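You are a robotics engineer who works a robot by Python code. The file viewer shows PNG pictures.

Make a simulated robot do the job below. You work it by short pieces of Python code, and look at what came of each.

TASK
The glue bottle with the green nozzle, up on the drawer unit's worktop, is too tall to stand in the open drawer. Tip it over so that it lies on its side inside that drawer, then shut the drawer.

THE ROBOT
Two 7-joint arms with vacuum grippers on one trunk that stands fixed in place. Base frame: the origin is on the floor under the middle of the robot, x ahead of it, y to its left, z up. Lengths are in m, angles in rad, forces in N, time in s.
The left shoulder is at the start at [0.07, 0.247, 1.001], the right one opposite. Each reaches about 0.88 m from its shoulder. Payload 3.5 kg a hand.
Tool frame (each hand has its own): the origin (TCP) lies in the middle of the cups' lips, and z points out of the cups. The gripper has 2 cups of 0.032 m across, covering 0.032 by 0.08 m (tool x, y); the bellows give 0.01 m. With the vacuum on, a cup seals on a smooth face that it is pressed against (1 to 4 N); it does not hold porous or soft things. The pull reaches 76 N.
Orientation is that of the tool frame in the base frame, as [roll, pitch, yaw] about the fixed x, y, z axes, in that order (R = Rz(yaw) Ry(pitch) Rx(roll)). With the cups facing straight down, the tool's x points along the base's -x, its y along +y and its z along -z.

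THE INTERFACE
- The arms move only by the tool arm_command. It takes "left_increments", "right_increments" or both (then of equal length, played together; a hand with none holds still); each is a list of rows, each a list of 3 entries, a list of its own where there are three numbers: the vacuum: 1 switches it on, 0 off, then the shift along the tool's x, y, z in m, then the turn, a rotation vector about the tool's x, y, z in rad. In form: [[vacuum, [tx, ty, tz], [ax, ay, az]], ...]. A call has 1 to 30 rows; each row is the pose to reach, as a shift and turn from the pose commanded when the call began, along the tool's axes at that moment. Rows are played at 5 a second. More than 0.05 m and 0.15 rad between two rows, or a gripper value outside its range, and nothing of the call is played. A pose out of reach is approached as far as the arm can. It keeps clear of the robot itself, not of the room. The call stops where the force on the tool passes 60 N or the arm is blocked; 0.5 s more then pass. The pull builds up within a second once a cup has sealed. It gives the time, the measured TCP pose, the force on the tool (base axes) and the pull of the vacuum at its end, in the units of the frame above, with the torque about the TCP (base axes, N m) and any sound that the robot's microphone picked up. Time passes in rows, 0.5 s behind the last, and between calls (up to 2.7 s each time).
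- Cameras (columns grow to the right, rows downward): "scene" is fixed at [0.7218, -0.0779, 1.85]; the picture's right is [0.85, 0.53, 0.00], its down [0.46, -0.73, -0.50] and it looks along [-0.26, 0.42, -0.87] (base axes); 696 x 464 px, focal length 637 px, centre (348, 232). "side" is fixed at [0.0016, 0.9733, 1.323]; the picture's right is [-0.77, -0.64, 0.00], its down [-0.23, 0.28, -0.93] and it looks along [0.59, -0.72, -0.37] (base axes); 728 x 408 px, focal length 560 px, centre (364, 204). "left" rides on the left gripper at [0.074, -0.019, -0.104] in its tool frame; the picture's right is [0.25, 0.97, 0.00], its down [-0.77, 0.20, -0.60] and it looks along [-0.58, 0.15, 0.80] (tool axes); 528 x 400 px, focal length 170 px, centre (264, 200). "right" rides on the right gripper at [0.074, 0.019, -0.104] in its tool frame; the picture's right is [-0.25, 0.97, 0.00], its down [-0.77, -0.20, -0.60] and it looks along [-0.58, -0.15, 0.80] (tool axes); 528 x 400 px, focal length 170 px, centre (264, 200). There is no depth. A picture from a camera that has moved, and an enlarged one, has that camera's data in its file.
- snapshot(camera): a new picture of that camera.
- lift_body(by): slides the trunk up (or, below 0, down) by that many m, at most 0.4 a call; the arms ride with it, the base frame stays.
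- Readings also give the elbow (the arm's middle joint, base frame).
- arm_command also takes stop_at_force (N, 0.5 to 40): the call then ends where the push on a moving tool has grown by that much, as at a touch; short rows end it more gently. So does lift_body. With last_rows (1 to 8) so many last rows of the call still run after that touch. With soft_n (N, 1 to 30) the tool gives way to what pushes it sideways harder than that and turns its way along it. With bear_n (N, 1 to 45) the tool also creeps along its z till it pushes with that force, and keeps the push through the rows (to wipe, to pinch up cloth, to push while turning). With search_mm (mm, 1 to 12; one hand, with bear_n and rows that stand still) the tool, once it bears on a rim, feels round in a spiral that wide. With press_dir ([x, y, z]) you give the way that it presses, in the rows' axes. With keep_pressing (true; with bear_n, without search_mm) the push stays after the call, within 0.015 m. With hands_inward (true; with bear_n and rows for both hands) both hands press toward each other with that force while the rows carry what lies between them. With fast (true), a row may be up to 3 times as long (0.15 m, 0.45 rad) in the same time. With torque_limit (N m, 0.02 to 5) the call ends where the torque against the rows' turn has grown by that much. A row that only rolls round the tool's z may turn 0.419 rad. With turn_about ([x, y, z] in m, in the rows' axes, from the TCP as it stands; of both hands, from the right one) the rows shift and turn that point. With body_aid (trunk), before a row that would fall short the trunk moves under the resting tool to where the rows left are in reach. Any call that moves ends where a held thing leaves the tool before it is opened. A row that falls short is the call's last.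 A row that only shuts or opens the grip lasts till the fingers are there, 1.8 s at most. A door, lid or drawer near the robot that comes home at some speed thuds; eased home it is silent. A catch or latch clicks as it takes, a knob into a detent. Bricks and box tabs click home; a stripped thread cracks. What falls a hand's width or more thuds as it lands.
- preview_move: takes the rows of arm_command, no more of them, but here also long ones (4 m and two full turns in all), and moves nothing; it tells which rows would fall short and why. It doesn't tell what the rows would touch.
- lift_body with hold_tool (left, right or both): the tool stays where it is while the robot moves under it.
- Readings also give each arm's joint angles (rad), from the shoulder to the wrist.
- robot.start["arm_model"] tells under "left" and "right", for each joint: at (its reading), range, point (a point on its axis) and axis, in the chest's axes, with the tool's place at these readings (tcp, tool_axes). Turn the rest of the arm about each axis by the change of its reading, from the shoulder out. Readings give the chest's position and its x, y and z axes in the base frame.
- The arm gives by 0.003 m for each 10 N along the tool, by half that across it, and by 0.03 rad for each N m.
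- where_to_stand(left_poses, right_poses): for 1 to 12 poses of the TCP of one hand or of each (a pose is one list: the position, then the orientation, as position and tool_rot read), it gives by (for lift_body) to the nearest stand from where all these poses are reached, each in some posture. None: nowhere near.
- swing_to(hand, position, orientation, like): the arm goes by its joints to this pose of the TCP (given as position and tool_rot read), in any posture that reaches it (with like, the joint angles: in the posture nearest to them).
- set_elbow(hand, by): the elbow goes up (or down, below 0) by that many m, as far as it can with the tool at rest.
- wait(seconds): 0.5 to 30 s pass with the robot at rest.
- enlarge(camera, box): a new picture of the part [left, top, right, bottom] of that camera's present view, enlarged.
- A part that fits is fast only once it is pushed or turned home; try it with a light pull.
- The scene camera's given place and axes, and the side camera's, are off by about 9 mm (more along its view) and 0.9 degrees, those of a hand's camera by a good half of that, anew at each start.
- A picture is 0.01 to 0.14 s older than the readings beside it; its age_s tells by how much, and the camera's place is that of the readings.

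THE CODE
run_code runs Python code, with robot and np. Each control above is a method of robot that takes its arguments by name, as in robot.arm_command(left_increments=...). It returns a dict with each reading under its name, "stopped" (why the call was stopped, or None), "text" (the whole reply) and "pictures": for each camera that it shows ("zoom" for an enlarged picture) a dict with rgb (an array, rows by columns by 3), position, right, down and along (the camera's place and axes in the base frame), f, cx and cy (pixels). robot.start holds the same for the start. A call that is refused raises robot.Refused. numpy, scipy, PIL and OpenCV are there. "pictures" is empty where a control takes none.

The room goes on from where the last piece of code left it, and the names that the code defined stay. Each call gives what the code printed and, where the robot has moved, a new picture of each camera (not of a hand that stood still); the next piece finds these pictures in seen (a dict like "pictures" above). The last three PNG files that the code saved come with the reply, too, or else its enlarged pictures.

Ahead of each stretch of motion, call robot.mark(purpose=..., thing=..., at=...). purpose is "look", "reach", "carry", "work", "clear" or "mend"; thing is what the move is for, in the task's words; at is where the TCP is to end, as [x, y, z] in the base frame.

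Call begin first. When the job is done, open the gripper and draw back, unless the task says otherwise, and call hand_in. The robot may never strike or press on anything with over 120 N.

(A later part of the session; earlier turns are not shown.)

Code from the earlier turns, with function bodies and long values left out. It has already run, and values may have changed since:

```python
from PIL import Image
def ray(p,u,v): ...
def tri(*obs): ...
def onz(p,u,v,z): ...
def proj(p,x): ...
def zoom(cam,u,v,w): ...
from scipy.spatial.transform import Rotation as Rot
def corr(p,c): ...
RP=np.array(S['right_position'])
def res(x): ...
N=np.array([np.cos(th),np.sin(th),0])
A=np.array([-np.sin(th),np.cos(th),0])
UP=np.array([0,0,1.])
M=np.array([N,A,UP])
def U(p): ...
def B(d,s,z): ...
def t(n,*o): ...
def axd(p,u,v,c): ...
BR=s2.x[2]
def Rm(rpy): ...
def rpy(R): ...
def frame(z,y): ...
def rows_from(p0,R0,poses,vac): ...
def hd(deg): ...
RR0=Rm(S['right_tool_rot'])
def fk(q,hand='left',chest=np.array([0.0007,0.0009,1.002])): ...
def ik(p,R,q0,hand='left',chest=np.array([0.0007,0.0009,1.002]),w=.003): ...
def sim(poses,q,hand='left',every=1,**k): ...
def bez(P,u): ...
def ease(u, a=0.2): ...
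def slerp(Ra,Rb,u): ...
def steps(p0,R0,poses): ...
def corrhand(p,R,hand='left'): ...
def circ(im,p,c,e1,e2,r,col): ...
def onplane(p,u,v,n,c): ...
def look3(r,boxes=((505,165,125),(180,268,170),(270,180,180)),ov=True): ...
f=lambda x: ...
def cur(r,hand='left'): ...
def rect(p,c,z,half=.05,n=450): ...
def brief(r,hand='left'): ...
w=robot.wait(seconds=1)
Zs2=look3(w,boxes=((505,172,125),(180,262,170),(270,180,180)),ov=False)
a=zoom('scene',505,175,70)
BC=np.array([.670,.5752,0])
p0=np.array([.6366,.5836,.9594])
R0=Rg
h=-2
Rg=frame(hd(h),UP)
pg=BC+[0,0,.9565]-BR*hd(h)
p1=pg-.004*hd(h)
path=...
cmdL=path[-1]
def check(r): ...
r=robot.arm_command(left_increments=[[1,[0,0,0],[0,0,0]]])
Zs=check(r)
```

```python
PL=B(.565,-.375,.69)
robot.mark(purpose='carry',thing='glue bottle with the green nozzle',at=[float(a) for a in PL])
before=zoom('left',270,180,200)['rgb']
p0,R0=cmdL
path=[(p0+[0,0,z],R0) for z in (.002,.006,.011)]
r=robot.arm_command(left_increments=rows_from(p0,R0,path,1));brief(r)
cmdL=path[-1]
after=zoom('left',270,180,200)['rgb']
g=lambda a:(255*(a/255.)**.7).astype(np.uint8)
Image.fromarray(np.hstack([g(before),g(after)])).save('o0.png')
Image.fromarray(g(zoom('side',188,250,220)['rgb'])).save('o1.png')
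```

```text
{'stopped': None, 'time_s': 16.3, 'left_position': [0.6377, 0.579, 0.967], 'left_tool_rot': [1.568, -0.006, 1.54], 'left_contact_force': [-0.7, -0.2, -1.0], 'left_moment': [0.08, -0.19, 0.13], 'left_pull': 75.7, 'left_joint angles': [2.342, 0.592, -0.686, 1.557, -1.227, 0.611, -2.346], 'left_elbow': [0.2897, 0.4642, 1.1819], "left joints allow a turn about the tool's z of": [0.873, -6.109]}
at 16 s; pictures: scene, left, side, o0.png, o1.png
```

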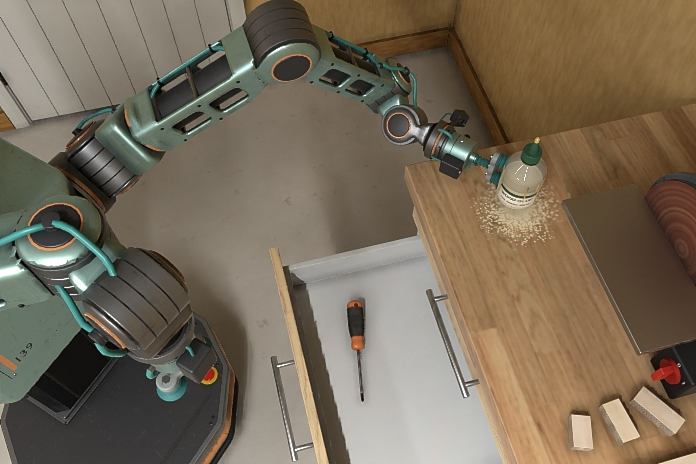

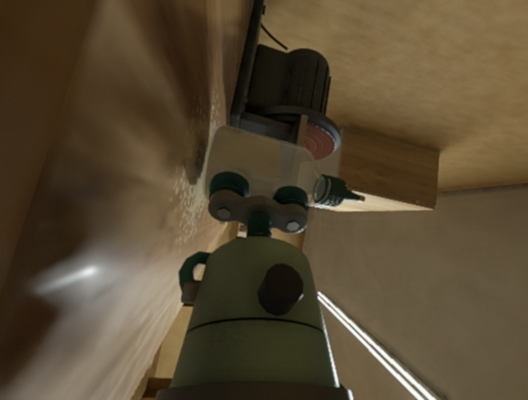

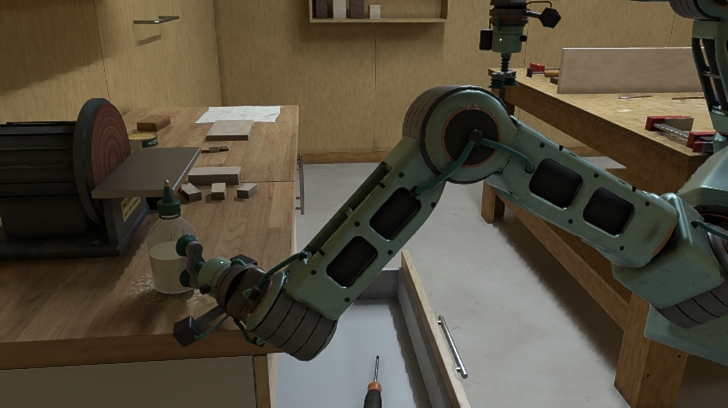

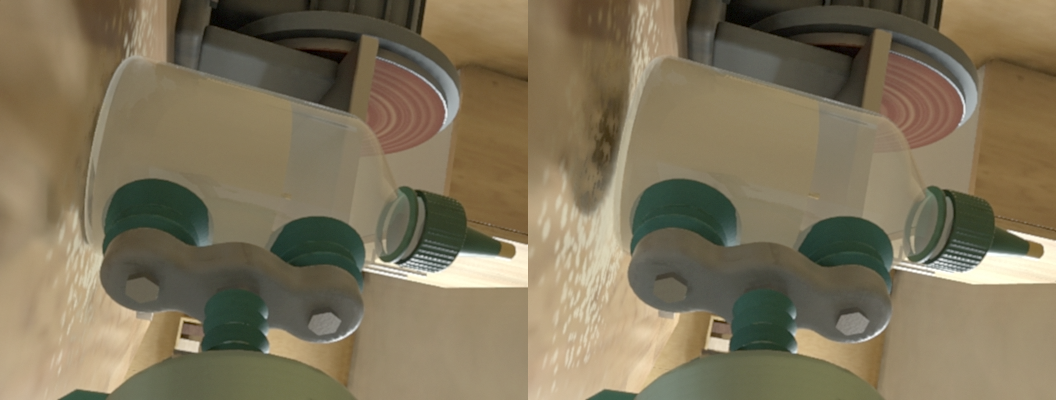

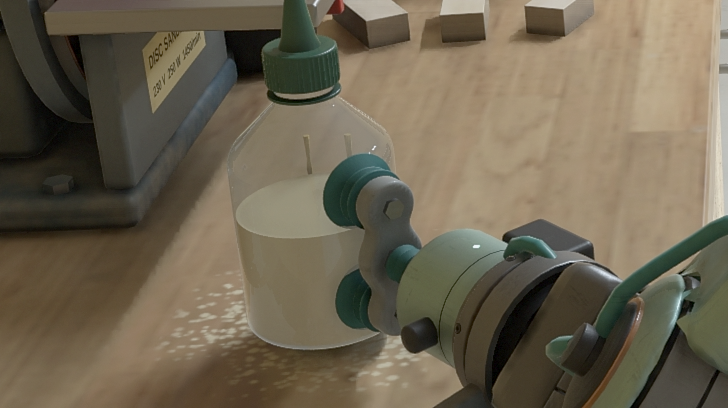

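```python
def ori(head,pitch):
    p=np.radians(pitch);z=hd(head)*np.cos(p)-UP*np.sin(p);y=hd(head)*np.sin(p)+UP*np.cos(p)
    return frame(z,y)
def arcpath(P,n,a=.2):
    us=np.linspace(0,1,400);pts=np.array([bez(P,u) for u in us]);L=np.r_[0,np.cumsum(np.linalg.norm(np.diff(pts,axis=0),axis=1))]
    return [bez(P,np.interp(ease(i/n,a)*L[-1],L,us)) for i in range(1,n+1)]
an=np.linspace(0,2*np.pi,16,endpoint=False)
bot=np.array([[rr*np.cos(a),y,.033+rr*np.sin(a)] for y,rr in((-.046,BR),(-.01,BR),(.032,BR),(.056,.017),(.078,.016),(.112,.004)) for a in an])
hand=np.array([[rr*np.cos(a),rr*np.sin(a),z] for z,rr in((-.06,.03),(-.1,.036),(-.135,.04),(-.16,.05),(-.19,.058),(-.22,.05)) for a in an]+[[.085+i*.022,-.022+j*.022,-.115+k*.022] for i in(-1,1) for j in(-1,1) for k in(-1,1)]+[[-.047,j*.015,-.06] for j in(-1,1)]+[[i*.016,j*.04,0] for i in(-1,1) for j in(-1,1)])
boxes={'top':([.7186,-1.2,.87],[1.33,.047,.911]),'cab':([.745,-1.2,0],[1.33,.047,.87]),'sandertable':([.894,-.405,1.015],[1.02,-.157,1.036]),'sander':([.93,-.42,.91],[1.3,-.15,1.02]),'uh':([.702,-.352,.79],[.75,-.15,.805]),'front':([.449,-.544,.58],[.48,.045,.728]),'wall':([.48,-.515,.6],[.75,-.5,.697])}
def clear(path,pts,boxes=boxes):
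    out={}
    for k,(lo,hi) in boxes.items():
        ds=[]
        for p,R in path:
            W=(pts@R.T+p)@M.T
            ds.append(np.linalg.norm(np.maximum(0,np.maximum(np.array(lo)-W,W-np.array(hi))),axis=1).min())
        out[k]=(round(float(min(ds)),3),int(np.argmin(ds)))
    return out
p0,R0=cmdL
above=B(.565,-.375,.725)
n=30
ps=arcpath([p0,p0+[0,0,.17],B(.60,-.12,1.05),B(.53,-.38,1.0),above],n)
path2=[(p,ori(h+(45.12-h)*ease((i+1)/23,.25),90*ease((i-1)/21,.25))) for i,p in enumerate(ps)]
print(steps(p0,R0,path2));print(clear(path2,bot));print(clear(path2[5:],bot));print(clear(path2,hand))
rows2=rows_from(p0,R0,path2,1)
print(robot.preview_move(left_increments=rows2)['text'])
q=sim(path2,np.array(r['left_joint angles']),every=3)
```

```text
(np.float64(0.029545208203548695), 0.11053389659780564)
{'top': (0.013, 0), 'cab': (0.054, 0), 'sandertable': (0.054, 3), 'sander': (0.061, 0), 'uh': (0.032, 22), 'front': (0.033, 24), 'wall': (0.091, 28)}
{'top': (0.028, 13), 'cab': (0.065, 14), 'sandertable': (0.057, 0), 'sander': (0.075, 0), 'uh': (0.032, 17), 'front': (0.033, 19), 'wall': (0.091, 23)}
{'top': (0.017, 0), 'cab': (0.056, 0), 'sandertable': (0.11, 3), 'sander': (0.125, 1), 'uh': (0.103, 24), 'front': (0.044, 27), 'wall': (0.113, 29)}
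every row is in reach
0 [ 0.859 -0.046  0.97 ] [ 2.35  0.59 -0.69  1.56 -1.22  0.61 -2.34] 0.0 elb [0.53 0.12 1.19] wr [0.73 0.09 0.97]
3 [ 0.852 -0.048  1.006] [ 2.47  0.48 -0.74  1.66 -1.09  0.61 -2.23] 0.0 elb [0.5  0.11 1.23] wr [0.71 0.08 1.01]
6 [ 0.799 -0.072  1.054] [ 2.66  0.14 -0.78  1.9  -0.74  0.51 -1.87] 0.0 elb [0.4  0.05 1.3 ] wr [0.65 0.04 1.1 ]
9 [ 0.726 -0.12   1.057] [ 2.73 -0.23 -0.71  2.01 -0.48  0.19 -1.43] 0.0 elb [ 0.3  -0.03  1.32] wr [ 0.58 -0.04  1.15]
12 [ 0.662 -0.177  1.034] [ 2.75 -0.4  -0.56  1.93 -0.39 -0.24 -1.09] 0.0 elb [ 0.24 -0.07  1.3 ] wr [ 0.54 -0.13  1.18]
15 [ 0.611 -0.238  0.996] [ 2.69 -0.38 -0.37  1.73 -0.36 -0.63 -0.8 ] 0.0 elb [ 0.26 -0.08  1.29] wr [ 0.53 -0.22  1.17]
18 [ 0.576 -0.298  0.94 ] [ 2.52 -0.27 -0.19  1.5  -0.37 -0.9  -0.53] 0.0 elb [ 0.32 -0.1   1.27] wr [ 0.55 -0.3   1.13]
21 [ 0.56  -0.346  0.868] [ 2.32 -0.21 -0.08  1.33 -0.34 -0.95 -0.4 ] 0.0 elb [ 0.37 -0.12  1.22] wr [ 0.56 -0.35  1.06]
24 [ 0.559 -0.371  0.786] [ 2.13 -0.24 -0.08  1.23 -0.3  -0.87 -0.39] 0.0 elb [ 0.39 -0.15  1.16] wr [ 0.56 -0.37  0.98]
27 [ 0.564 -0.375  0.735] [ 2.01 -0.24 -0.1   1.17 -0.28 -0.82 -0.4 ] 0.0 elb [ 0.4  -0.17  1.12] wr [ 0.56 -0.38  0.92]
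29 [ 0.565 -0.375  0.725] [ 1.99 -0.24 -0.1   1.16 -0.28 -0.81 -0.4 ] 0.0 elb [ 0.4  -0.17  1.12] wr [ 0.56 -0.38  0.92]
at 16 s; pictures: scene, side
```

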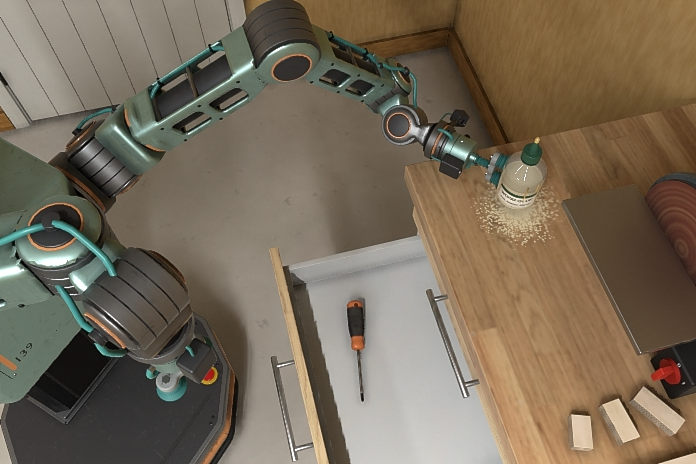

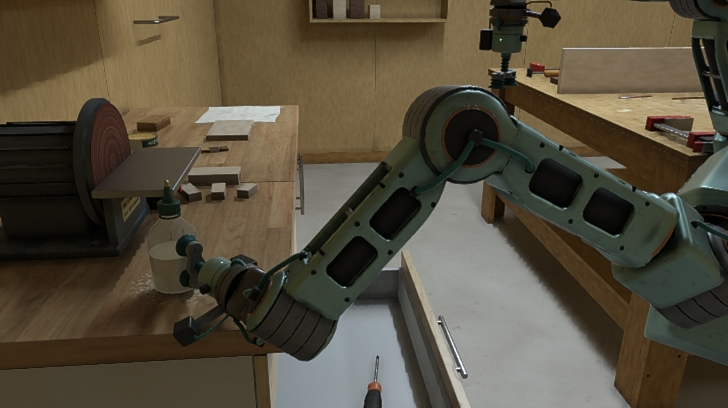

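```python
above=B(.565,-.375,.712)
ps=arcpath([p0,p0+[0,0,.17],B(.60,-.12,1.075),B(.53,-.38,1.0),above],n)
path2=[(p,ori(h+(45.12-h)*ease((i+1)/23,.25),90*ease((i-1)/21,.25))) for i,p in enumerate(ps)]
print(clear(path2[5:],bot))
rows2=rows_from(p0,R0,path2,1)
pv=robot.preview_move(left_increments=rows2);print(pv['text'])
if 'every row is in reach' in pv['text']:
    r=robot.arm_command(left_increments=rows2);print(r['text']);cmdL=path2[-1];print(cmdL[0],rpy(cmdL[1]))
    Zs=look3(r,boxes=((400,385,240),(350,300,220),(290,180,300)),ov=False)
```

```text
{'top': (0.029, 13), 'cab': (0.065, 14), 'sandertable': (0.057, 0), 'sander': (0.076, 0), 'uh': (0.032, 17), 'front': (0.033, 18), 'wall': (0.091, 22)}
every row is in reach
time_s: 22.7
left_position: [0.6634, 0.1377, 0.7116]
left_tool_rot: [-3.141, -0.006, 2.353]
left_contact_force: [0.0, -0.2, -2.8]
left_moment: [0.28, -0.1, -0.12]
left_pull: 75.3
left_joint angles: [1.97, -0.176, 0.058, 1.152, -0.014, -0.817, -0.592]
left_elbow: [0.4056, 0.1821, 1.1114]
right_position: [0.4595, 0.0076, 1.1603]
right_tool_rot: [-3.139, -0.001, 3.141]
right_contact_force: [0.5, 1.3, 0.3]
right_moment: [-0.02, 0.0, 0.01]
right_pull: 0.0
right_joint angles: [2.861, -0.208, 0.7, 1.248, 0.827, -1.536, -0.103]
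right_elbow: [0.187, -0.1535, 1.3248]
left joints allow a turn about the tool's z of: [3.142, -4.712]
trunk travel left (down, up): [-0.497, 0.343]
chest position: [0.001, 0.0007, 1.0022]
chest axes: [[1.0, 0.0, -0.0004], [0.0, 1.0, 0.0], [0.0004, 0.0, 1.0]]
[0.66439753 0.1357421  0.712     ] [3.14159265 0.         2.35828889]
at 23 s; pictures: scene, left, side, o0.png, o1.png, o2.png
```

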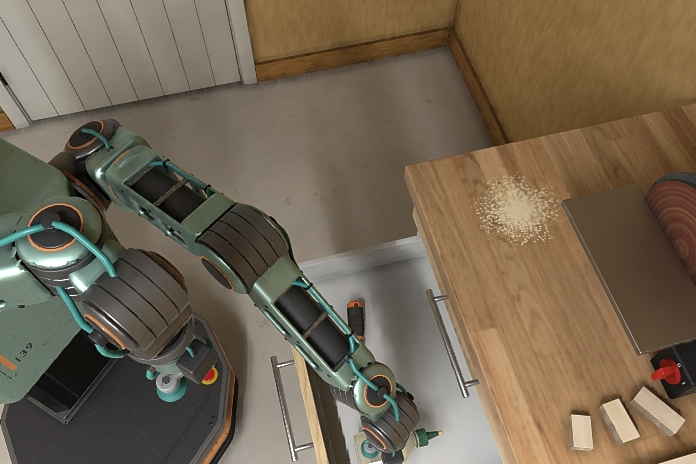

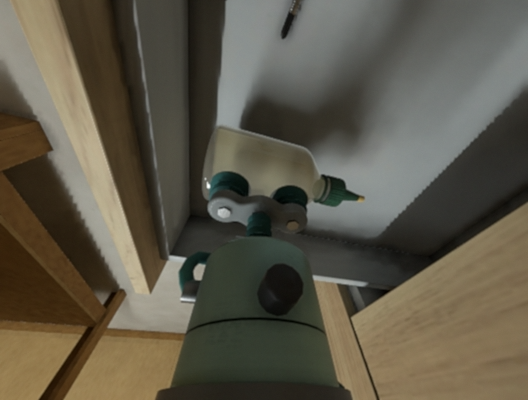

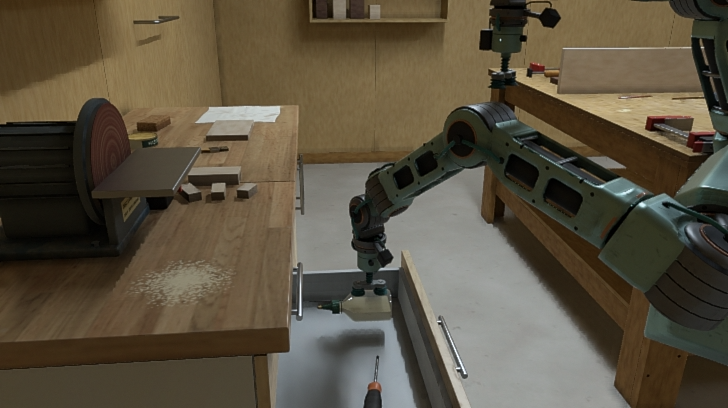

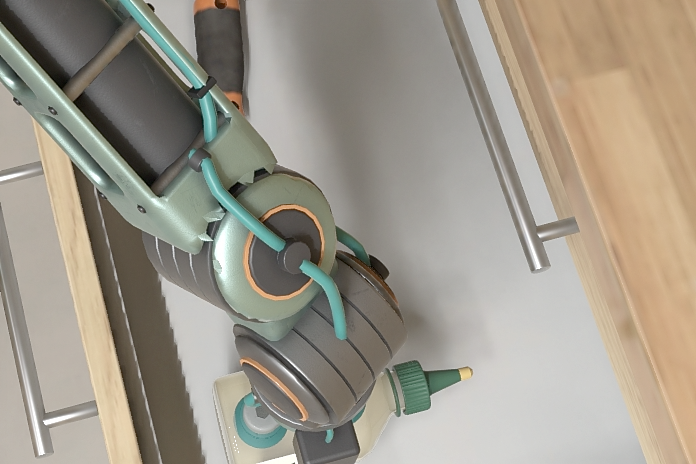

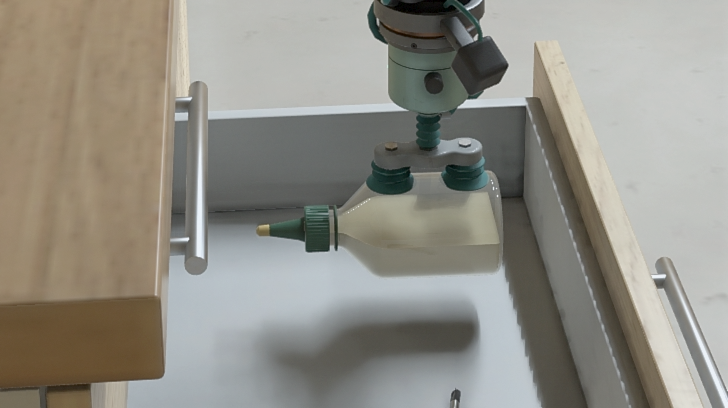

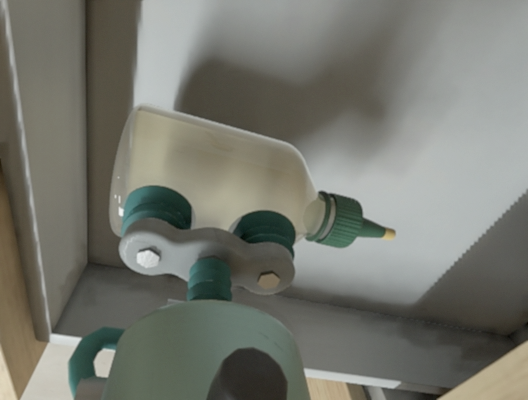

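```python
rows=[[1,[0,0,z],[0,0,0]] for z in (.005,.01,.015,.019,.022,.0245,.027,.029,.031,.033,.035)]
r=robot.arm_command(left_increments=rows,stop_at_force=4);print(r['text'])
Zs=look3(r,boxes=((400,385,240),(350,300,220),(290,180,300)),ov=False)
```

```text
time_s: 25.2
left_position: [0.665, 0.1364, 0.6824]
left_tool_rot: [-3.138, -0.004, 2.359]
left_contact_force: [0.3, -0.1, -1.4]
left_moment: [0.2, -0.09, -0.13]
left_pull: 75.8
left_joint angles: [1.904, -0.176, 0.051, 1.112, -0.012, -0.792, -0.59]
left_elbow: [0.4113, 0.1813, 1.0879]
right_position: [0.4593, 0.0076, 1.1604]
right_tool_rot: [-3.139, -0.001, 3.141]
right_contact_force: [-0.4, -0.1, -0.6]
right_moment: [-0.02, -0.02, 0.0]
right_pull: 0.1
right_joint angles: [2.861, -0.208, 0.7, 1.248, 0.827, -1.536, -0.103]
right_elbow: [0.187, -0.1535, 1.3248]
left joints allow a turn about the tool's z of: [3.316, -4.712]
trunk travel left (down, up): [-0.497, 0.343]
chest position: [0.0008, 0.0007, 1.0022]
chest axes: [[1.0, 0.0, -0.0002], [0.0, 1.0, 0.0], [0.0002, 0.0, 1.0]]
stopped in row 10 (left hand): the force on the tool changed by as much as was asked; the commanded pose now lies on the row's line, as far along as the tool got
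at 25 s; pictures: scene, left, side, o0.png, o1.png, o2.png
```

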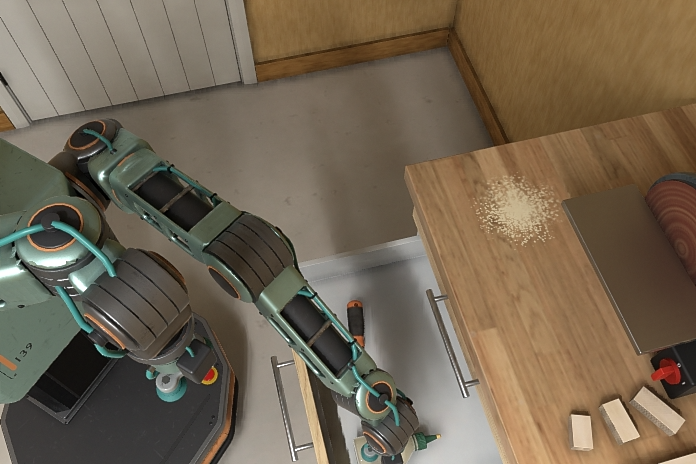

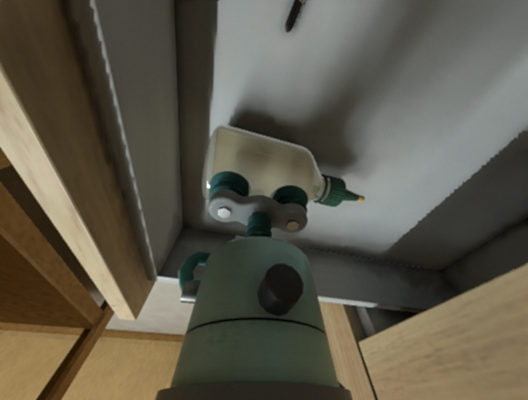

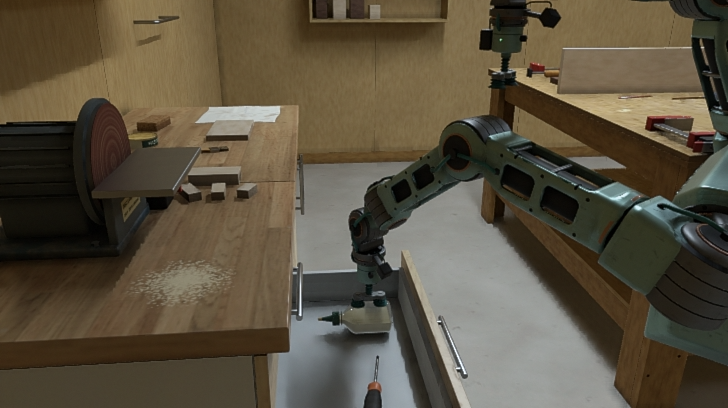

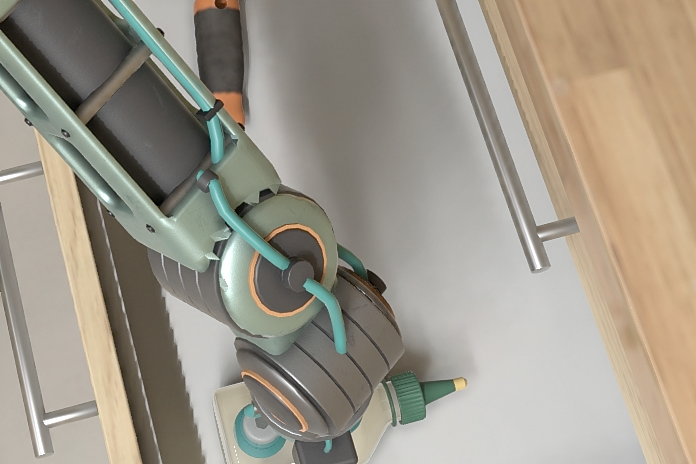

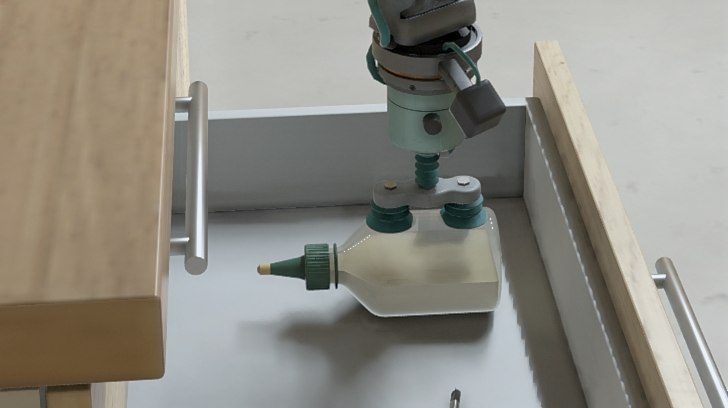

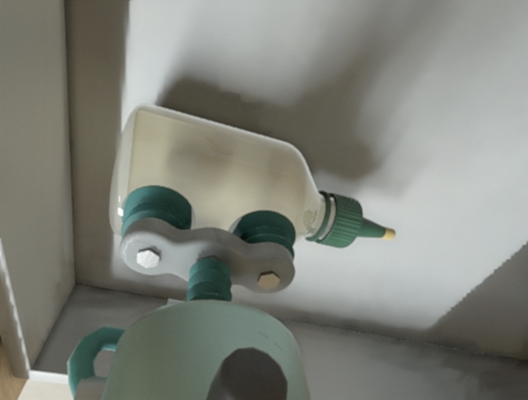

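```python
p0=B(.565,-.375,.6824);R0=cmdL[1]
rPl=r
for s_,z_,roll in ((-.41,.672,0),(-.25,.697,-90),(-.25,.697,90),(-.085,.672,0)):
  for pit in (0,15,30):
    Rp=ori(45.12,pit)@Rot.from_rotvec([0,0,np.radians(roll)]).as_matrix()
    st=B(.425,s_,z_)
    n=20
    ps=arcpath([p0,p0+[0,0,.16],B(.42,s_,.86),B(.34,s_,z_+.02),st],n)
    pa=[(p,slerp(R0,Rp,ease((i-2)/16,.25))) for i,p in enumerate(ps)]
    pb=[(B(d,s_,z_),Rp) for d in np.linspace(.46,.755,8)]
    pv=robot.preview_move(left_increments=rows_from(p0,R0,pa+pb,0))
    print(s_,roll,pit,pv['text'])
```

```text
-0.41 0 0 left hand would fall short: row 12, 13, 14, 15, 16, 17, 18, 19, 20, 21, 22, 23, 24, 25, 26, 28 (row 12: the arm would meet the robot's body; short by 0.021 m and 0.122 rad; the last pose is in reach with the trunk moved by -0.05 m; with body_aid the robot looks for a place from which the rows are in reach)
-0.41 0 15 left hand would fall short: row 13, 14, 15, 16, 17, 18, 19, 20, 21, 22, 23, 24, 28 (row 13: the arm would meet the robot's body; short by 0.022 m and 0.105 rad; another posture of the arm reaches the last pose; with body_aid the robot looks for a place from which the rows are in reach)
-0.41 0 30 left hand would fall short: row 14, 15, 16, 17, 18, 19, 20, 21, 22 (row 14: joint 2, 5 at its end (1 is at the shoulder); short by 0.011 m and 0.052 rad; another posture of the arm reaches the last pose; with body_aid the robot looks for a place from which the rows are in reach)
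-0.25 -90 0 left hand would fall short: row 13, 14, 15, 16, 17, 18, 19, 20, 21, 22, 23, 24, 25, 26, 27 (row 13: the arm would meet the robot's body; short by 0.017 m and 0.122 rad; another posture of the arm reaches the last pose; with body_aid the robot looks for a place from which the rows are in reach)
-0.25 -90 15 left hand would fall short: row 14, 15, 16, 17, 18, 19, 20, 21, 22, 23 (row 14: the arm would meet the robot's body; short by 0.014 m and 0.105 rad; another posture of the arm reaches the last pose; with body_aid the robot looks for a place from which the rows are in reach)
-0.25 -90 30 left hand would fall short: row 15, 16, 17, 18, 19, 20, 21 (row 15: the arm would meet the robot's body; short by 0.011 m and 0.07 rad; another posture of the arm reaches the last pose; with body_aid the robot looks for a place from which the rows are in reach)
-0.25 90 0 left hand would fall short: row 12, 13, 14, 15, 16, 17, 18, 19, 20, 21, 22, 23, 24, 25, 26, 27 (row 12: the arm would meet the robot's body; short by 0.024 m and 0.175 rad; another posture of the arm reaches the last pose; with body_aid the robot looks for a place from which the rows are in reach)
-0.25 90 15 left hand would fall short: row 13, 14, 15, 16, 17, 18, 19, 20, 21, 22, 23 (row 13: the arm would meet the robot's body; short by 0.016 m and 0.122 rad; another posture of the arm reaches the last pose; with body_aid the robot looks for a place from which the rows are in reach)
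-0.25 90 30 left hand would fall short: row 15, 16, 17, 18, 19, 20, 21 (row 15: the arm would meet the robot's body; short by 0.012 m and 0.07 rad; another posture of the arm reaches the last pose; with body_aid the robot looks for a place from which the rows are in reach)
-0.085 0 0 left hand would fall short: row 13, 14, 15, 16, 17, 18, 19, 20, 21, 22, 23, 24, 25, 26, 27 (row 13: the arm would meet the robot's body; short by 0.017 m and 0.07 rad; another posture of the arm reaches the last pose; with body_aid the robot looks for a place from which the rows are in reach)
-0.085 0 15 left hand would fall short: row 14, 15, 16, 17, 18, 19, 20, 21, 22, 23, 24 (row 14: the arm would meet the robot's body; short by 0.02 m and 0.07 rad; another posture of the arm reaches the last pose; with body_aid the robot looks for a place from which the rows are in reach)
-0.085 0 30 left hand would fall short: row 14, 15, 16, 17, 18, 19, 20, 21 (row 14: the arm would meet the robot's body; short by 0.005 m and 0.017 rad; another posture of the arm reaches the last pose; with body_aid the robot looks for a place from which the rows are in reach)
at 25 s; pictures: scene, side
```

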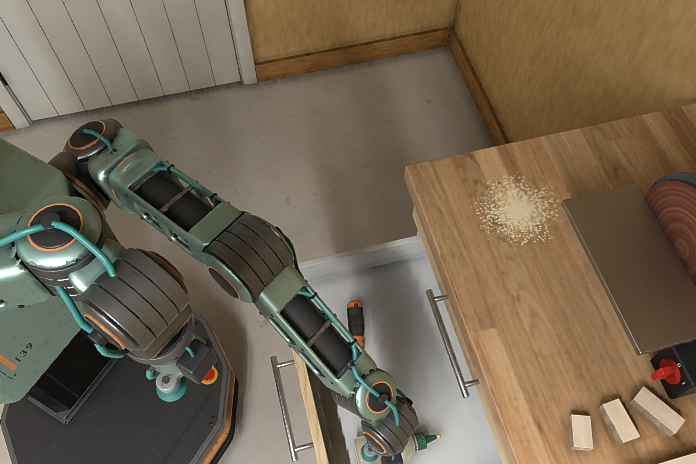

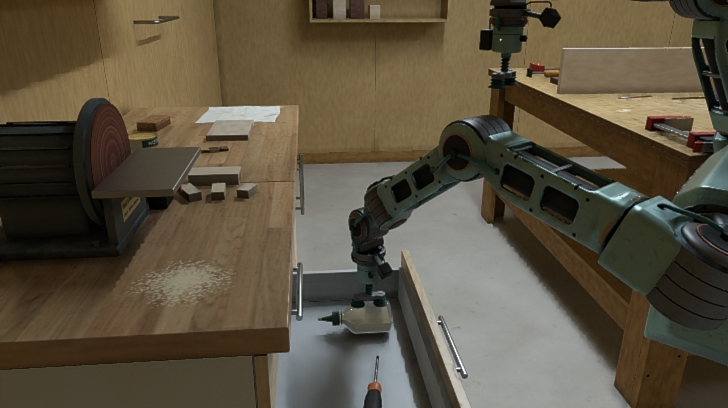

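```python
def pushR(tilt,phi):
    t_,f_=np.radians(tilt),np.radians(phi)
    lean=-UP*np.cos(f_)-A*np.sin(f_)
    z=N*np.cos(t_)+lean*np.sin(t_)
    y=np.cross(N,lean)
    if y@UP<0 or (abs(y@UP)<1e-6 and y@A>0):y=-y
    return frame(z,y)
def plan(s_,z_,tilt,phi,tend=10,n=18):
    Rp=pushR(tilt,phi);st=B(.425,s_,z_)
    ps=arcpath([p0,p0+[0,0,.15],B(.42,s_,.85),B(.37,s_,z_+.04),st],n)
    pa=[(p,slerp(R0,Rp,ease((i-1)/(n-3),.25))) for i,p in enumerate(ps)]
    pb=[(B(d,s_,z_),pushR(tilt+(tend-tilt)*min(1,(d-.425)/.28),phi)) for d in np.linspace(.46,.755,10)]
    return pa,pb
for s_,z_ in ((-.41,.68),(-.25,.697),(-.085,.68)):
  for phi in (0,45,90):
    for tilt in (20,25,30,35,40):
        pa,pb=plan(s_,z_,tilt,phi)
        pv=robot.preview_move(left_increments=rows_from(p0,R0,pa+pb,0))
        print(s_,phi,tilt,pv['text'][:170])
        if 'every row' in pv['text']:break
```

```text
-0.41 0 20 left hand would fall short: row 9, 10, 11, 12, 13, 14, 15, 16, 17, 18, 19, 20, 21, 22, 23, 24, 25, 26, 27, 28 (row 9: the arm would meet the robot's body; short by 0.005 
-0.41 0 25 left hand would fall short: row 10, 11, 12, 13, 14, 15, 16, 17, 18, 19, 20, 21, 22, 23, 24, 25, 26, 27, 28 (row 10: the arm would meet the robot's body; short by 0.017 m 
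-0.41 0 30 left hand would fall short: row 10, 11, 12, 13, 14, 15, 16, 17, 18, 19, 20, 21, 22, 23, 24, 25, 26, 27, 28 (row 10: the arm would meet the robot's body; short by 0.006 m 
-0.41 0 35 left hand would fall short: row 11, 12, 13, 14, 15, 16, 17, 18, 19, 20, 21, 22, 23, 24, 25, 26, 27, 28 (row 11: the arm would meet the robot's body; short by 0.017 m and 
-0.41 0 40 left hand would fall short: row 12, 13, 14, 15, 16, 17, 18, 19, 20, 21, 22, 26, 27, 28 (row 12: the arm would meet the robot's body; short by 0.023 m and 0.14 rad; the la
-0.41 45 20 left hand would fall short: row 12, 13, 14, 15, 16, 17, 18, 19, 20, 21, 22, 23 (row 12: joint 2, 5 at its end (1 is at the shoulder); short by 0.023 m and 0.14 rad; anoth
-0.41 45 25 left hand would fall short: row 12, 13, 14, 15, 16, 17, 18, 19, 20, 21 (row 12: the arm would meet the robot's body; short by 0.015 m and 0.087 rad; another posture of th
-0.41 45 30 left hand would fall short: row 13, 14, 15, 16, 17, 18, 19, 20 (row 13: the arm would meet the robot's body; short by 0.02 m and 0.122 rad; another posture of the arm rea
-0.41 45 35 left hand would fall short: row 14, 15, 16, 17, 18 (row 14: joint 2, 5 at its end (1 is at the shoulder); short by 0.009 m and 0.052 rad; another posture of the arm reach
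-0.41 45 40 every row is in reach
-0.41 90 20 left hand would fall short: row 12, 13, 14, 15, 16, 17, 18, 19, 20, 21, 22, 23 (row 12: the arm would meet the robot's body; short by 0.021 m and 0.122 rad; another postu
-0.41 90 25 left hand would fall short: row 12, 13, 14, 15, 16, 17, 18, 19, 20, 21, 22, 23 (row 12: joint 2, 5 at its end (1 is at the shoulder); short by 0.015 m and 0.087 rad; anot
-0.41 90 30 left hand would fall short: row 12, 13, 14, 15, 16, 17, 18, 19, 20, 21, 22, 23 (row 12: joint 2, 5 at its end (1 is at the shoulder); short by 0.007 m and 0.035 rad; anot
-0.41 90 35 left hand would fall short: row 12, 13, 14, 15, 16, 17, 18, 19, 20, 21, 22 (row 12: the arm would meet the robot's body; short by 0.008 m and 0.052 rad; another posture o
-0.41 90 40 left hand would fall short: row 13, 14, 15, 16, 17, 18, 19, 20, 21, 22 (row 13: the arm would meet the robot's body; short by 0.021 m and 0.14 rad; another posture of the
-0.25 0 20 left hand would fall short: row 12, 13, 14, 15, 16, 17, 18, 19, 20, 21, 22 (row 12: the arm would meet the robot's body; short by 0.01 m and 0.07 rad; another posture of 
-0.25 0 25 left hand would fall short: row 13, 14, 15, 16, 17, 18, 19, 20, 21, 22 (row 13: the arm would meet the robot's body; short by 0.016 m and 0.105 rad; another posture of th
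-0.25 0 30 left hand would fall short: row 14, 15, 16, 17, 18, 19, 20 (row 14: the arm would meet the robot's body; short by 0.022 m and 0.14 rad; another posture of the arm reaches
-0.25 0 35 left hand would fall short: row 15, 16, 17, 18 (row 15: the arm would meet the robot's body; short by 0.018 m and 0.087 rad; another posture of the arm reaches the last p
-0.25 0 40 every row is in reach
-0.25 45 20 left hand would fall short: row 12, 13, 14, 15, 16, 17, 18, 19, 20, 21, 22, 23 (row 12: the arm would meet the robot's body; short by 0.006 m and 0.035 rad; another postu
-0.25 45 25 left hand would fall short: row 13, 14, 15, 16, 17, 18, 19, 20, 21, 22, 23 (row 13: the arm would meet the robot's body; short by 0.016 m and 0.087 rad; another posture o
-0.25 45 30 left hand would fall short: row 13, 14, 15, 16, 17, 18, 19, 20, 21, 22 (row 13: the arm would meet the robot's body; short by 0.008 m and 0.052 rad; another posture of th
-0.25 45 35 left hand would fall short: row 14, 15, 16, 17, 18, 19, 20, 21, 22 (row 14: the arm would meet the robot's body; short by 0.024 m and 0.122 rad; another posture of the ar
-0.25 45 40 left hand would fall short: row 14, 15, 16, 17, 18, 19, 20, 21 (row 14: joint 5 at its end (1 is at the shoulder); short by 0.01 m and 0.052 rad; another posture of the a
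-0.25 90 20 left hand would fall short: row 12, 13, 14, 15, 16, 17, 18, 19, 20, 21, 22, 23, 24, 25 (row 12: the arm would meet the robot's body; short by 0.021 m and 0.122 rad; anoth
-0.25 90 25 left hand would fall short: row 12, 13, 14, 15, 16, 17, 18, 19, 20, 21, 22, 23, 24, 25 (row 12: the arm would meet the robot's body; short by 0.016 m and 0.087 rad; anoth
-0.25 90 30 left hand would fall short: row 12, 13, 14, 15, 16, 17, 18, 19, 20, 21, 22, 23, 24, 25, 26 (row 12: the arm would meet the robot's body; short by 0.015 m and 0.087 rad; a
-0.25 90 35 left hand would fall short: row 12, 13, 14, 15, 16, 17, 18, 19, 20, 21, 22, 23, 24, 25, 26 (row 12: the arm would meet the robot's body; short by 0.016 m and 0.105 rad; a
-0.25 90 40 left hand would fall short: row 12, 13, 14, 15, 16, 17, 18, 19, 20, 21, 22, 23, 24, 25, 26 (row 12: the arm would meet the robot's body; short by 0.015 m and 0.087 rad; a
-0.085 0 20 left hand would fall short: row 13, 14, 15, 16, 17, 18, 19, 20, 21, 22, 23 (row 13: the arm would meet the robot's body; short by 0.016 m and 0.087 rad; another posture o
-0.085 0 25 left hand would fall short: row 14, 15, 16, 17, 18, 19, 20, 21, 22, 23 (row 14: the arm would meet the robot's body; short by 0.029 m and 0.14 rad; another posture of the
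-0.085 0 30 left hand would fall short: row 14, 15, 16, 17, 18, 19, 20, 21, 22 (row 14: joint 2, 4, 5 at its end (1 is at the shoulder); short by 0.01 m and 0.052 rad; another postur
-0.085 0 35 left hand would fall short: row 15, 16, 17, 18, 19, 20, 21 (row 15: joint 2, 4, 5 at its end (1 is at the shoulder); short by 0.02 m and 0.07 rad; another posture of the 
-0.085 0 40 left hand would fall short: row 14, 15, 16 (row 14: joint 4 at its end (1 is at the shoulder); short by 0.011 m and 0.052 rad; another posture of the arm reaches the last
-0.085 45 20 left hand would fall short: row 12, 13, 14, 15, 16, 17, 18, 19, 20, 21, 22, 23, 24, 25, 26 (row 12: the arm would meet the robot's body; short by 0.008 m and 0.035 rad; a
-0.085 45 25 left hand would fall short: row 12, 13, 14, 15, 16, 17, 18, 19, 20, 21, 22, 23, 24, 25 (row 12: the arm would meet the robot's body; short by 0.008 m and 0.035 rad; anoth
-0.085 45 30 left hand would fall short: row 12, 13, 14, 15, 16, 17, 18, 19, 20, 21, 22, 23, 24, 25, 26 (row 12: joint 4, 5 at its end (1 is at the shoulder); short by 0.012 m and 0.0
-0.085 45 35 left hand would fall short: row 12, 13, 14, 15, 16, 17, 18, 19, 20, 21, 22, 23, 24 (row 12: joint 4 at its end (1 is at the shoulder); short by 0.019 m and 0.087 rad; ano
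-0.085 45 40 left hand would fall short: row 12, 13, 14, 15, 16, 17, 18, 19, 20, 21, 22, 23, 24 (row 12: the arm would meet the robot's body; short by 0.032 m and 0.14 rad; another po
-0.085 90 20 left hand would fall short: row 12, 13, 14, 15, 16, 17, 18, 19, 20, 21, 22, 23, 24, 25, 26, 27, 28 (row 12: joint 4, 5 at its end (1 is at the shoulder); short by 0.032 m
-0.085 90 25 left hand would fall short: row 11, 12, 13, 14, 15, 16, 17, 18, 19, 20, 21, 22, 23, 24, 25, 26, 27, 28 (row 11: joint 4 at its end (1 is at the shoulder); short by 0.008 
-0.085 90 30 left hand would fall short: row 11, 12, 13, 14, 15, 16, 17, 18, 19, 20, 21, 22, 23, 24, 25, 26, 27, 28 (row 11: joint 4, 5 at its end (1 is at the shoulder); short by 0.0
-0.085 90 35 left hand would fall short: row 11, 12, 13, 14, 15, 16, 17, 18, 19, 20, 21, 22, 23, 24, 25, 26, 27 (row 11: joint 4 at its end (1 is at the shoulder); short by 0.019 m an
-0.085 90 40 left hand would fall short: row 10, 11, 12, 13, 14, 15, 16, 17, 18, 19, 20, 21, 22, 23, 24, 25, 26 (row 10: the arm would meet the robot's body; short by 0.011 m and 0.05
at 25 s; pictures: scene, side
```

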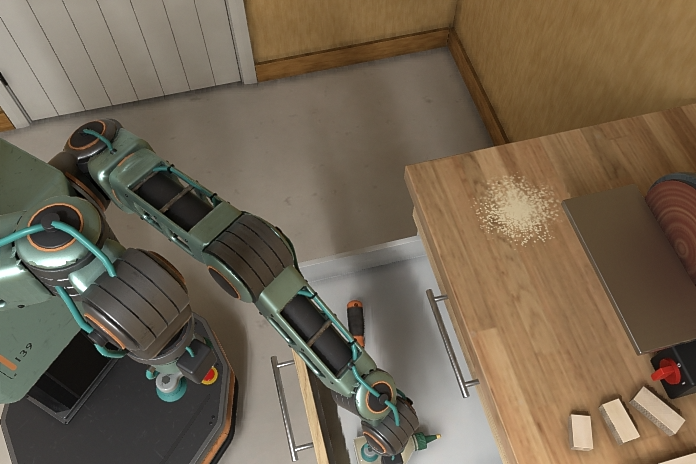

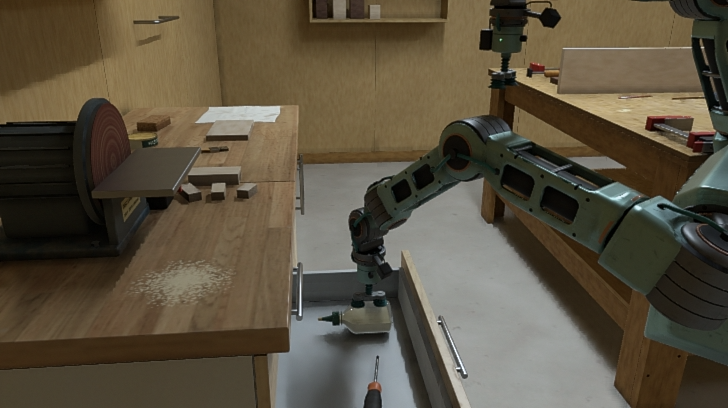

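```python
up1=B(.558,-.372,.755)
robot.mark(purpose='clear',thing='glue bottle with the green nozzle',at=[float(a) for a in up1])
path=[(p0-[0,0,.0005],R0)]*3+[(p0+[0,0,.002],R0),(p0+[0,0,.008],R0),(p0+[0,0,.022],R0),(B(.563,-.374,.728),R0),(up1,R0)]
r=robot.arm_command(left_increments=rows_from(p0,R0,path,0));print(r['text']);print(up1)
cmdL=path[-1]
Zs=look3(r,boxes=((400,385,240),(350,300,220),(290,180,300)),ov=False)
```

```text
time_s: 27.5
left_position: [0.6589, 0.1335, 0.7538]
left_tool_rot: [3.141, 0.0, 2.357]
left_contact_force: [-0.1, 0.5, 0.0]
left_moment: [-0.02, -0.02, 0.01]
left_pull: 0.1
left_joint angles: [2.072, -0.175, 0.075, 1.22, -0.026, -0.843, -0.578]
left_elbow: [0.3937, 0.1838, 1.1435]
right_position: [0.4592, 0.0076, 1.1604]
right_tool_rot: [-3.139, -0.001, 3.141]
right_contact_force: [-0.1, -1.0, 0.5]
right_moment: [-0.04, -0.01, 0.01]
right_pull: 0.0
right_joint angles: [2.861, -0.208, 0.7, 1.248, 0.827, -1.536, -0.103]
right_elbow: [0.187, -0.1535, 1.3248]
left joints allow a turn about the tool's z of: [2.618, -4.538]
trunk travel left (down, up): [-0.497, 0.343]
chest position: [0.0007, 0.0007, 1.0022]
chest axes: [[1.0, 0.0, -0.0001], [0.0, 1.0, 0.0], [0.0001, 0.0, 1.0]]
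[0.65733241 0.13289887 0.755     ]
at 27 s; pictures: scene, left, side, o0.png, o1.png, o2.png
```

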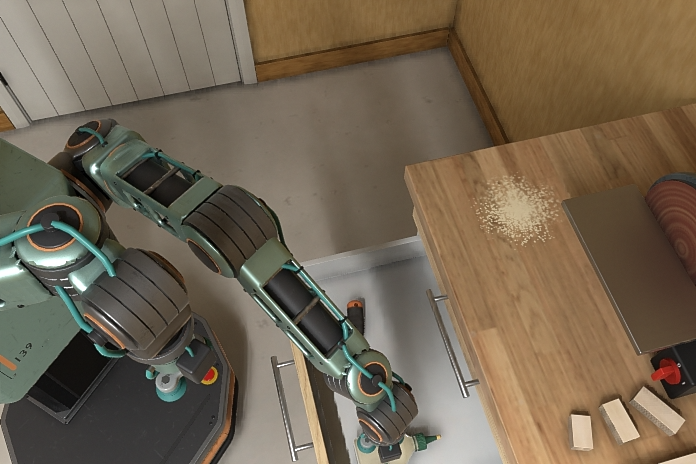

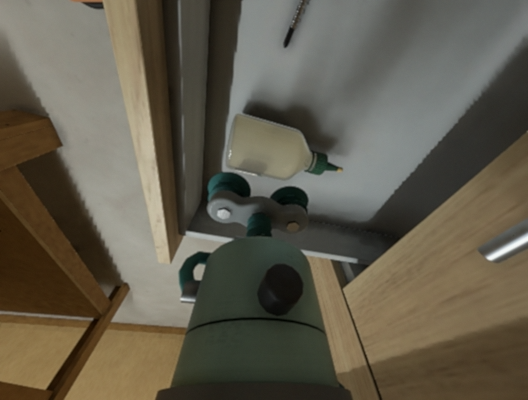

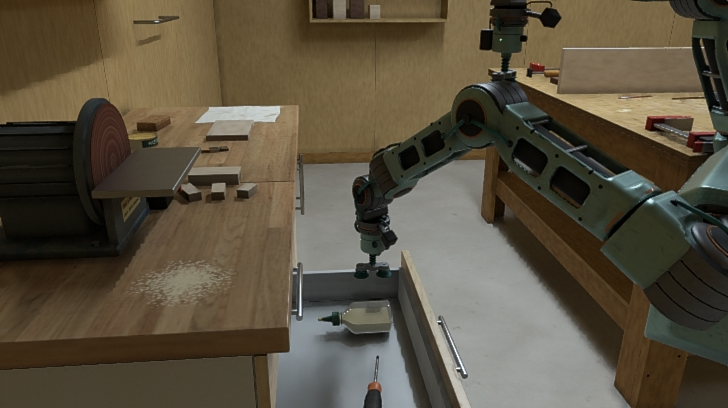

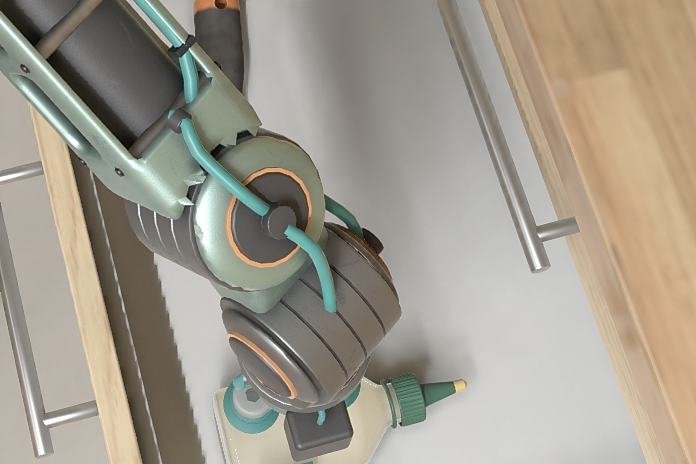

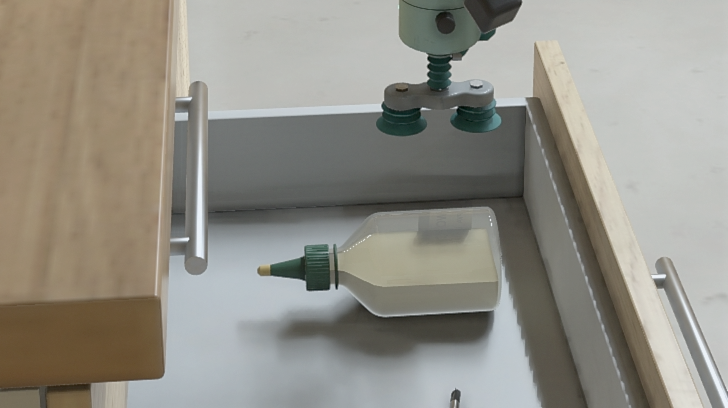

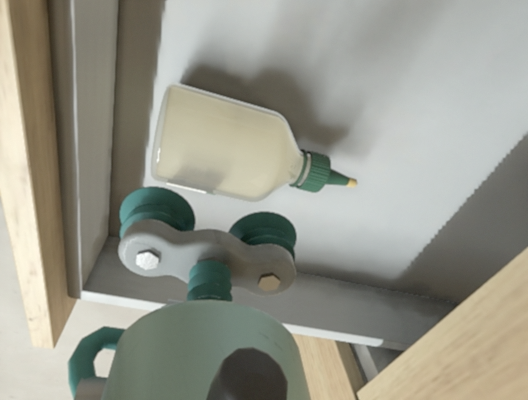

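```python
p0,R0=cmdL
cups=np.array([[.016*np.cos(a),y+.016*np.sin(a),z] for y in(-.024,.024) for z in (0,-.028) for a in an])
hand2=np.vstack([hand,cups,[[-.047,j*.015,-.092] for j in(-1,1)]])
S_,Z_=-.25,.697
def tiltat(d):return float(np.interp(d,[.425,.45,.72],[42,42,10]))
st=B(.428,S_,Z_);Rp=pushR(42,0)
n=17
ps=arcpath([p0,B(.53,-.36,.81),B(.42,-.27,.83),B(.375,S_,Z_+.045),st],n)
pa=[(p,slerp(R0,Rp,ease((i+1)/n,.2))) for i,p in enumerate(ps)]
pb=[(B(d,S_,Z_),pushR(tiltat(d),0)) for d in np.linspace(.45,.762,13)]
print(steps(p0,R0,pa))
bx=dict(boxes);bx['handle']=([.402,-.352,.648],[.45,-.15,.662])
print(clear(pa,hand2,bx));print(clear(pb,hand2,{k:boxes[k] for k in('top','uh')}))
pv=robot.preview_move(left_increments=rows_from(p0,R0,pa+pb,0));print(pv['text'])
q=sim(pa+pb,np.array(r['left_joint angles']),every=3)
```

```text
(np.float64(0.020377166502785593), 0.12772022736260738)
{'top': (0.112, 0), 'cab': (0.148, 0), 'sandertable': (0.289, 0), 'sander': (0.317, 0), 'uh': (0.108, 0), 'front': (0.01, 16), 'wall': (0.127, 0), 'handle': (0.023, 16)}
{'top': (0.059, 12), 'uh': (0.019, 12)}
every row is in reach
0 [ 0.557 -0.371  0.758] [ 2.08 -0.18  0.07  1.24 -0.03 -0.84 -0.58] 0.0 elb [ 0.4  -0.15  1.15] wr [ 0.56 -0.37  0.95]
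3 [ 0.528 -0.353  0.785] [ 2.22 -0.33  0.01  1.39 -0.04 -0.82 -0.73] 0.0 elb [ 0.35 -0.16  1.18] wr [ 0.5  -0.37  0.97]
6 [ 0.48  -0.319  0.797] [ 2.37 -0.4   0.22  1.64  0.3  -0.68 -1.11] 0.0 elb [ 0.3  -0.16  1.21] wr [ 0.42 -0.35  0.98]
9 [ 0.433 -0.283  0.783] [ 2.39 -0.4   0.5   1.86  0.7  -0.45 -1.39] 0.0 elb [ 0.29 -0.15  1.22] wr [ 0.34 -0.31  0.95]
12 [ 0.408 -0.256  0.737] [ 2.18 -0.4   0.68  1.97  1.08 -0.14 -1.55] 0.0 elb [ 0.31 -0.18  1.17] wr [ 0.28 -0.27  0.88]
15 [ 0.426 -0.25   0.699] [ 1.99 -0.4   0.65  1.96  1.26  0.1  -1.7 ] 0.0 elb [ 0.33 -0.2   1.11] wr [ 0.29 -0.25  0.83]
18 [ 0.476 -0.25   0.697] [ 1.96 -0.35  0.54  1.91  1.24  0.18 -1.78] 0.0 elb [ 0.35 -0.2   1.1 ] wr [ 0.33 -0.25  0.82]
21 [ 0.554 -0.25   0.697] [ 1.88 -0.33  0.37  1.78  1.24  0.28 -1.85] 0.0 elb [ 0.37 -0.2   1.08] wr [ 0.39 -0.25  0.79]
24 [ 0.632 -0.25   0.697] [ 1.78 -0.3   0.2   1.59  1.24  0.37 -1.92] 0.0 elb [ 0.39 -0.19  1.04] wr [ 0.45 -0.25  0.76]
27 [ 0.71  -0.25   0.697] [ 1.64 -0.25  0.04  1.33  1.21  0.43 -2.02] 0.0 elb [ 0.41 -0.18  1.  ] wr [ 0.52 -0.25  0.73]
29 [ 0.762 -0.25   0.697] [ 1.6  -0.19 -0.04  1.17  1.1   0.43 -2.14] 0.0 elb [ 0.43 -0.17  0.98] wr [ 0.57 -0.25  0.73]
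at 27 s; pictures: scene, side
```

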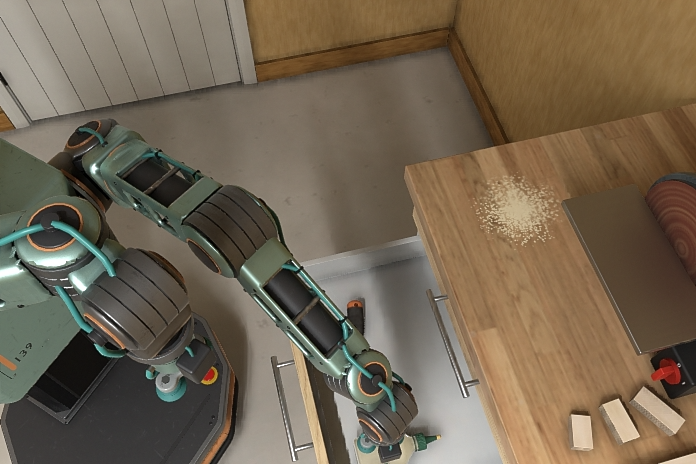

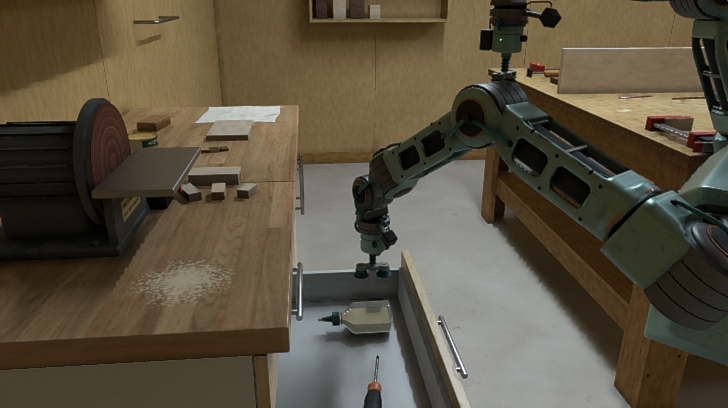

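```python
rh=hand2*[1,-1,1]@RR0.T+RP
def segd(P,a,b):
    tt=np.clip((P-a)@(b-a)/((b-a)@(b-a)),0,1);return np.linalg.norm(P-a-tt[:,None]*(b-a),axis=1).min()
def armclear(path):
    q=np.array(r['left_joint angles']);out=[]
    for p,R in path:
        q,e=ik(p,R,q);pts=fk(q)[2]
        out.append(min(np.linalg.norm(rh-pts[3],axis=1).min()-.062,segd(rh,pts[3],pts[4])-.05))
    return np.round(out,3)
V={}
for S_ in (-.25,-.22,-.19):
  for tl in (42,46):
    st=B(.428,S_,Z_);Rp=pushR(tl,0)
    ps=arcpath([p0,B(.54,-.32,.79),B(.43,S_,.80),B(.375,S_,Z_+.05),st],n)
    pa=[(p,slerp(R0,Rp,ease((i+1)/n,.2))) for i,p in enumerate(ps)]
    pb=[(B(d,S_,Z_),pushR(float(np.interp(d,[.45,.72],[tl,10])),0)) for d in np.linspace(.45,.762,13)]
    V[S_,tl]=pa
    c=clear(pa[:-3],hand2,bx)
    print(S_,tl,armclear(pa+pb[:3]),c['front'],robot.preview_move(left_increments=rows_from(p0,R0,pa+pb,0))['text'])
```

```text
-0.25 42 [0.081 0.075 0.06  0.042 0.025 0.016 0.011 0.008 0.007 0.006 0.007 0.013
 0.032 0.032 0.031 0.033 0.034 0.036 0.039 0.044] (0.019, 13) every row is in reach
-0.25 46 [0.081 0.075 0.062 0.044 0.028 0.016 0.01  0.008 0.007 0.006 0.006 0.008
 0.021 0.037 0.032 0.031 0.031 0.033 0.034 0.036] (0.018, 13) every row is in reach
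-0.22 42 [0.081 0.075 0.06  0.042 0.026 0.014 0.01  0.008 0.007 0.007 0.006 0.008
 0.022 0.034 0.031 0.032 0.033 0.035 0.038 0.043] (0.02, 13) every row is in reach
-0.22 46 [0.081 0.075 0.062 0.045 0.029 0.015 0.01  0.008 0.008 0.008 0.007 0.006
 0.013 0.035 0.033 0.031 0.031 0.033 0.034 0.036] (0.019, 13) every row is in reach
-0.19 42 [0.081 0.075 0.061 0.043 0.025 0.013 0.009 0.009 0.009 0.009 0.007 0.005
 0.016 0.036 0.031 0.032 0.033 0.036 0.039 0.044] (0.021, 13) every row is in reach
-0.19 46 [0.081 0.075 0.062 0.046 0.028 0.013 0.01  0.009 0.01  0.011 0.009 0.006
 0.009 0.03  0.034 0.031 0.031 0.034 0.035 0.037] (0.02, 13) every row is in reach
at 27 s; pictures: scene, side
```

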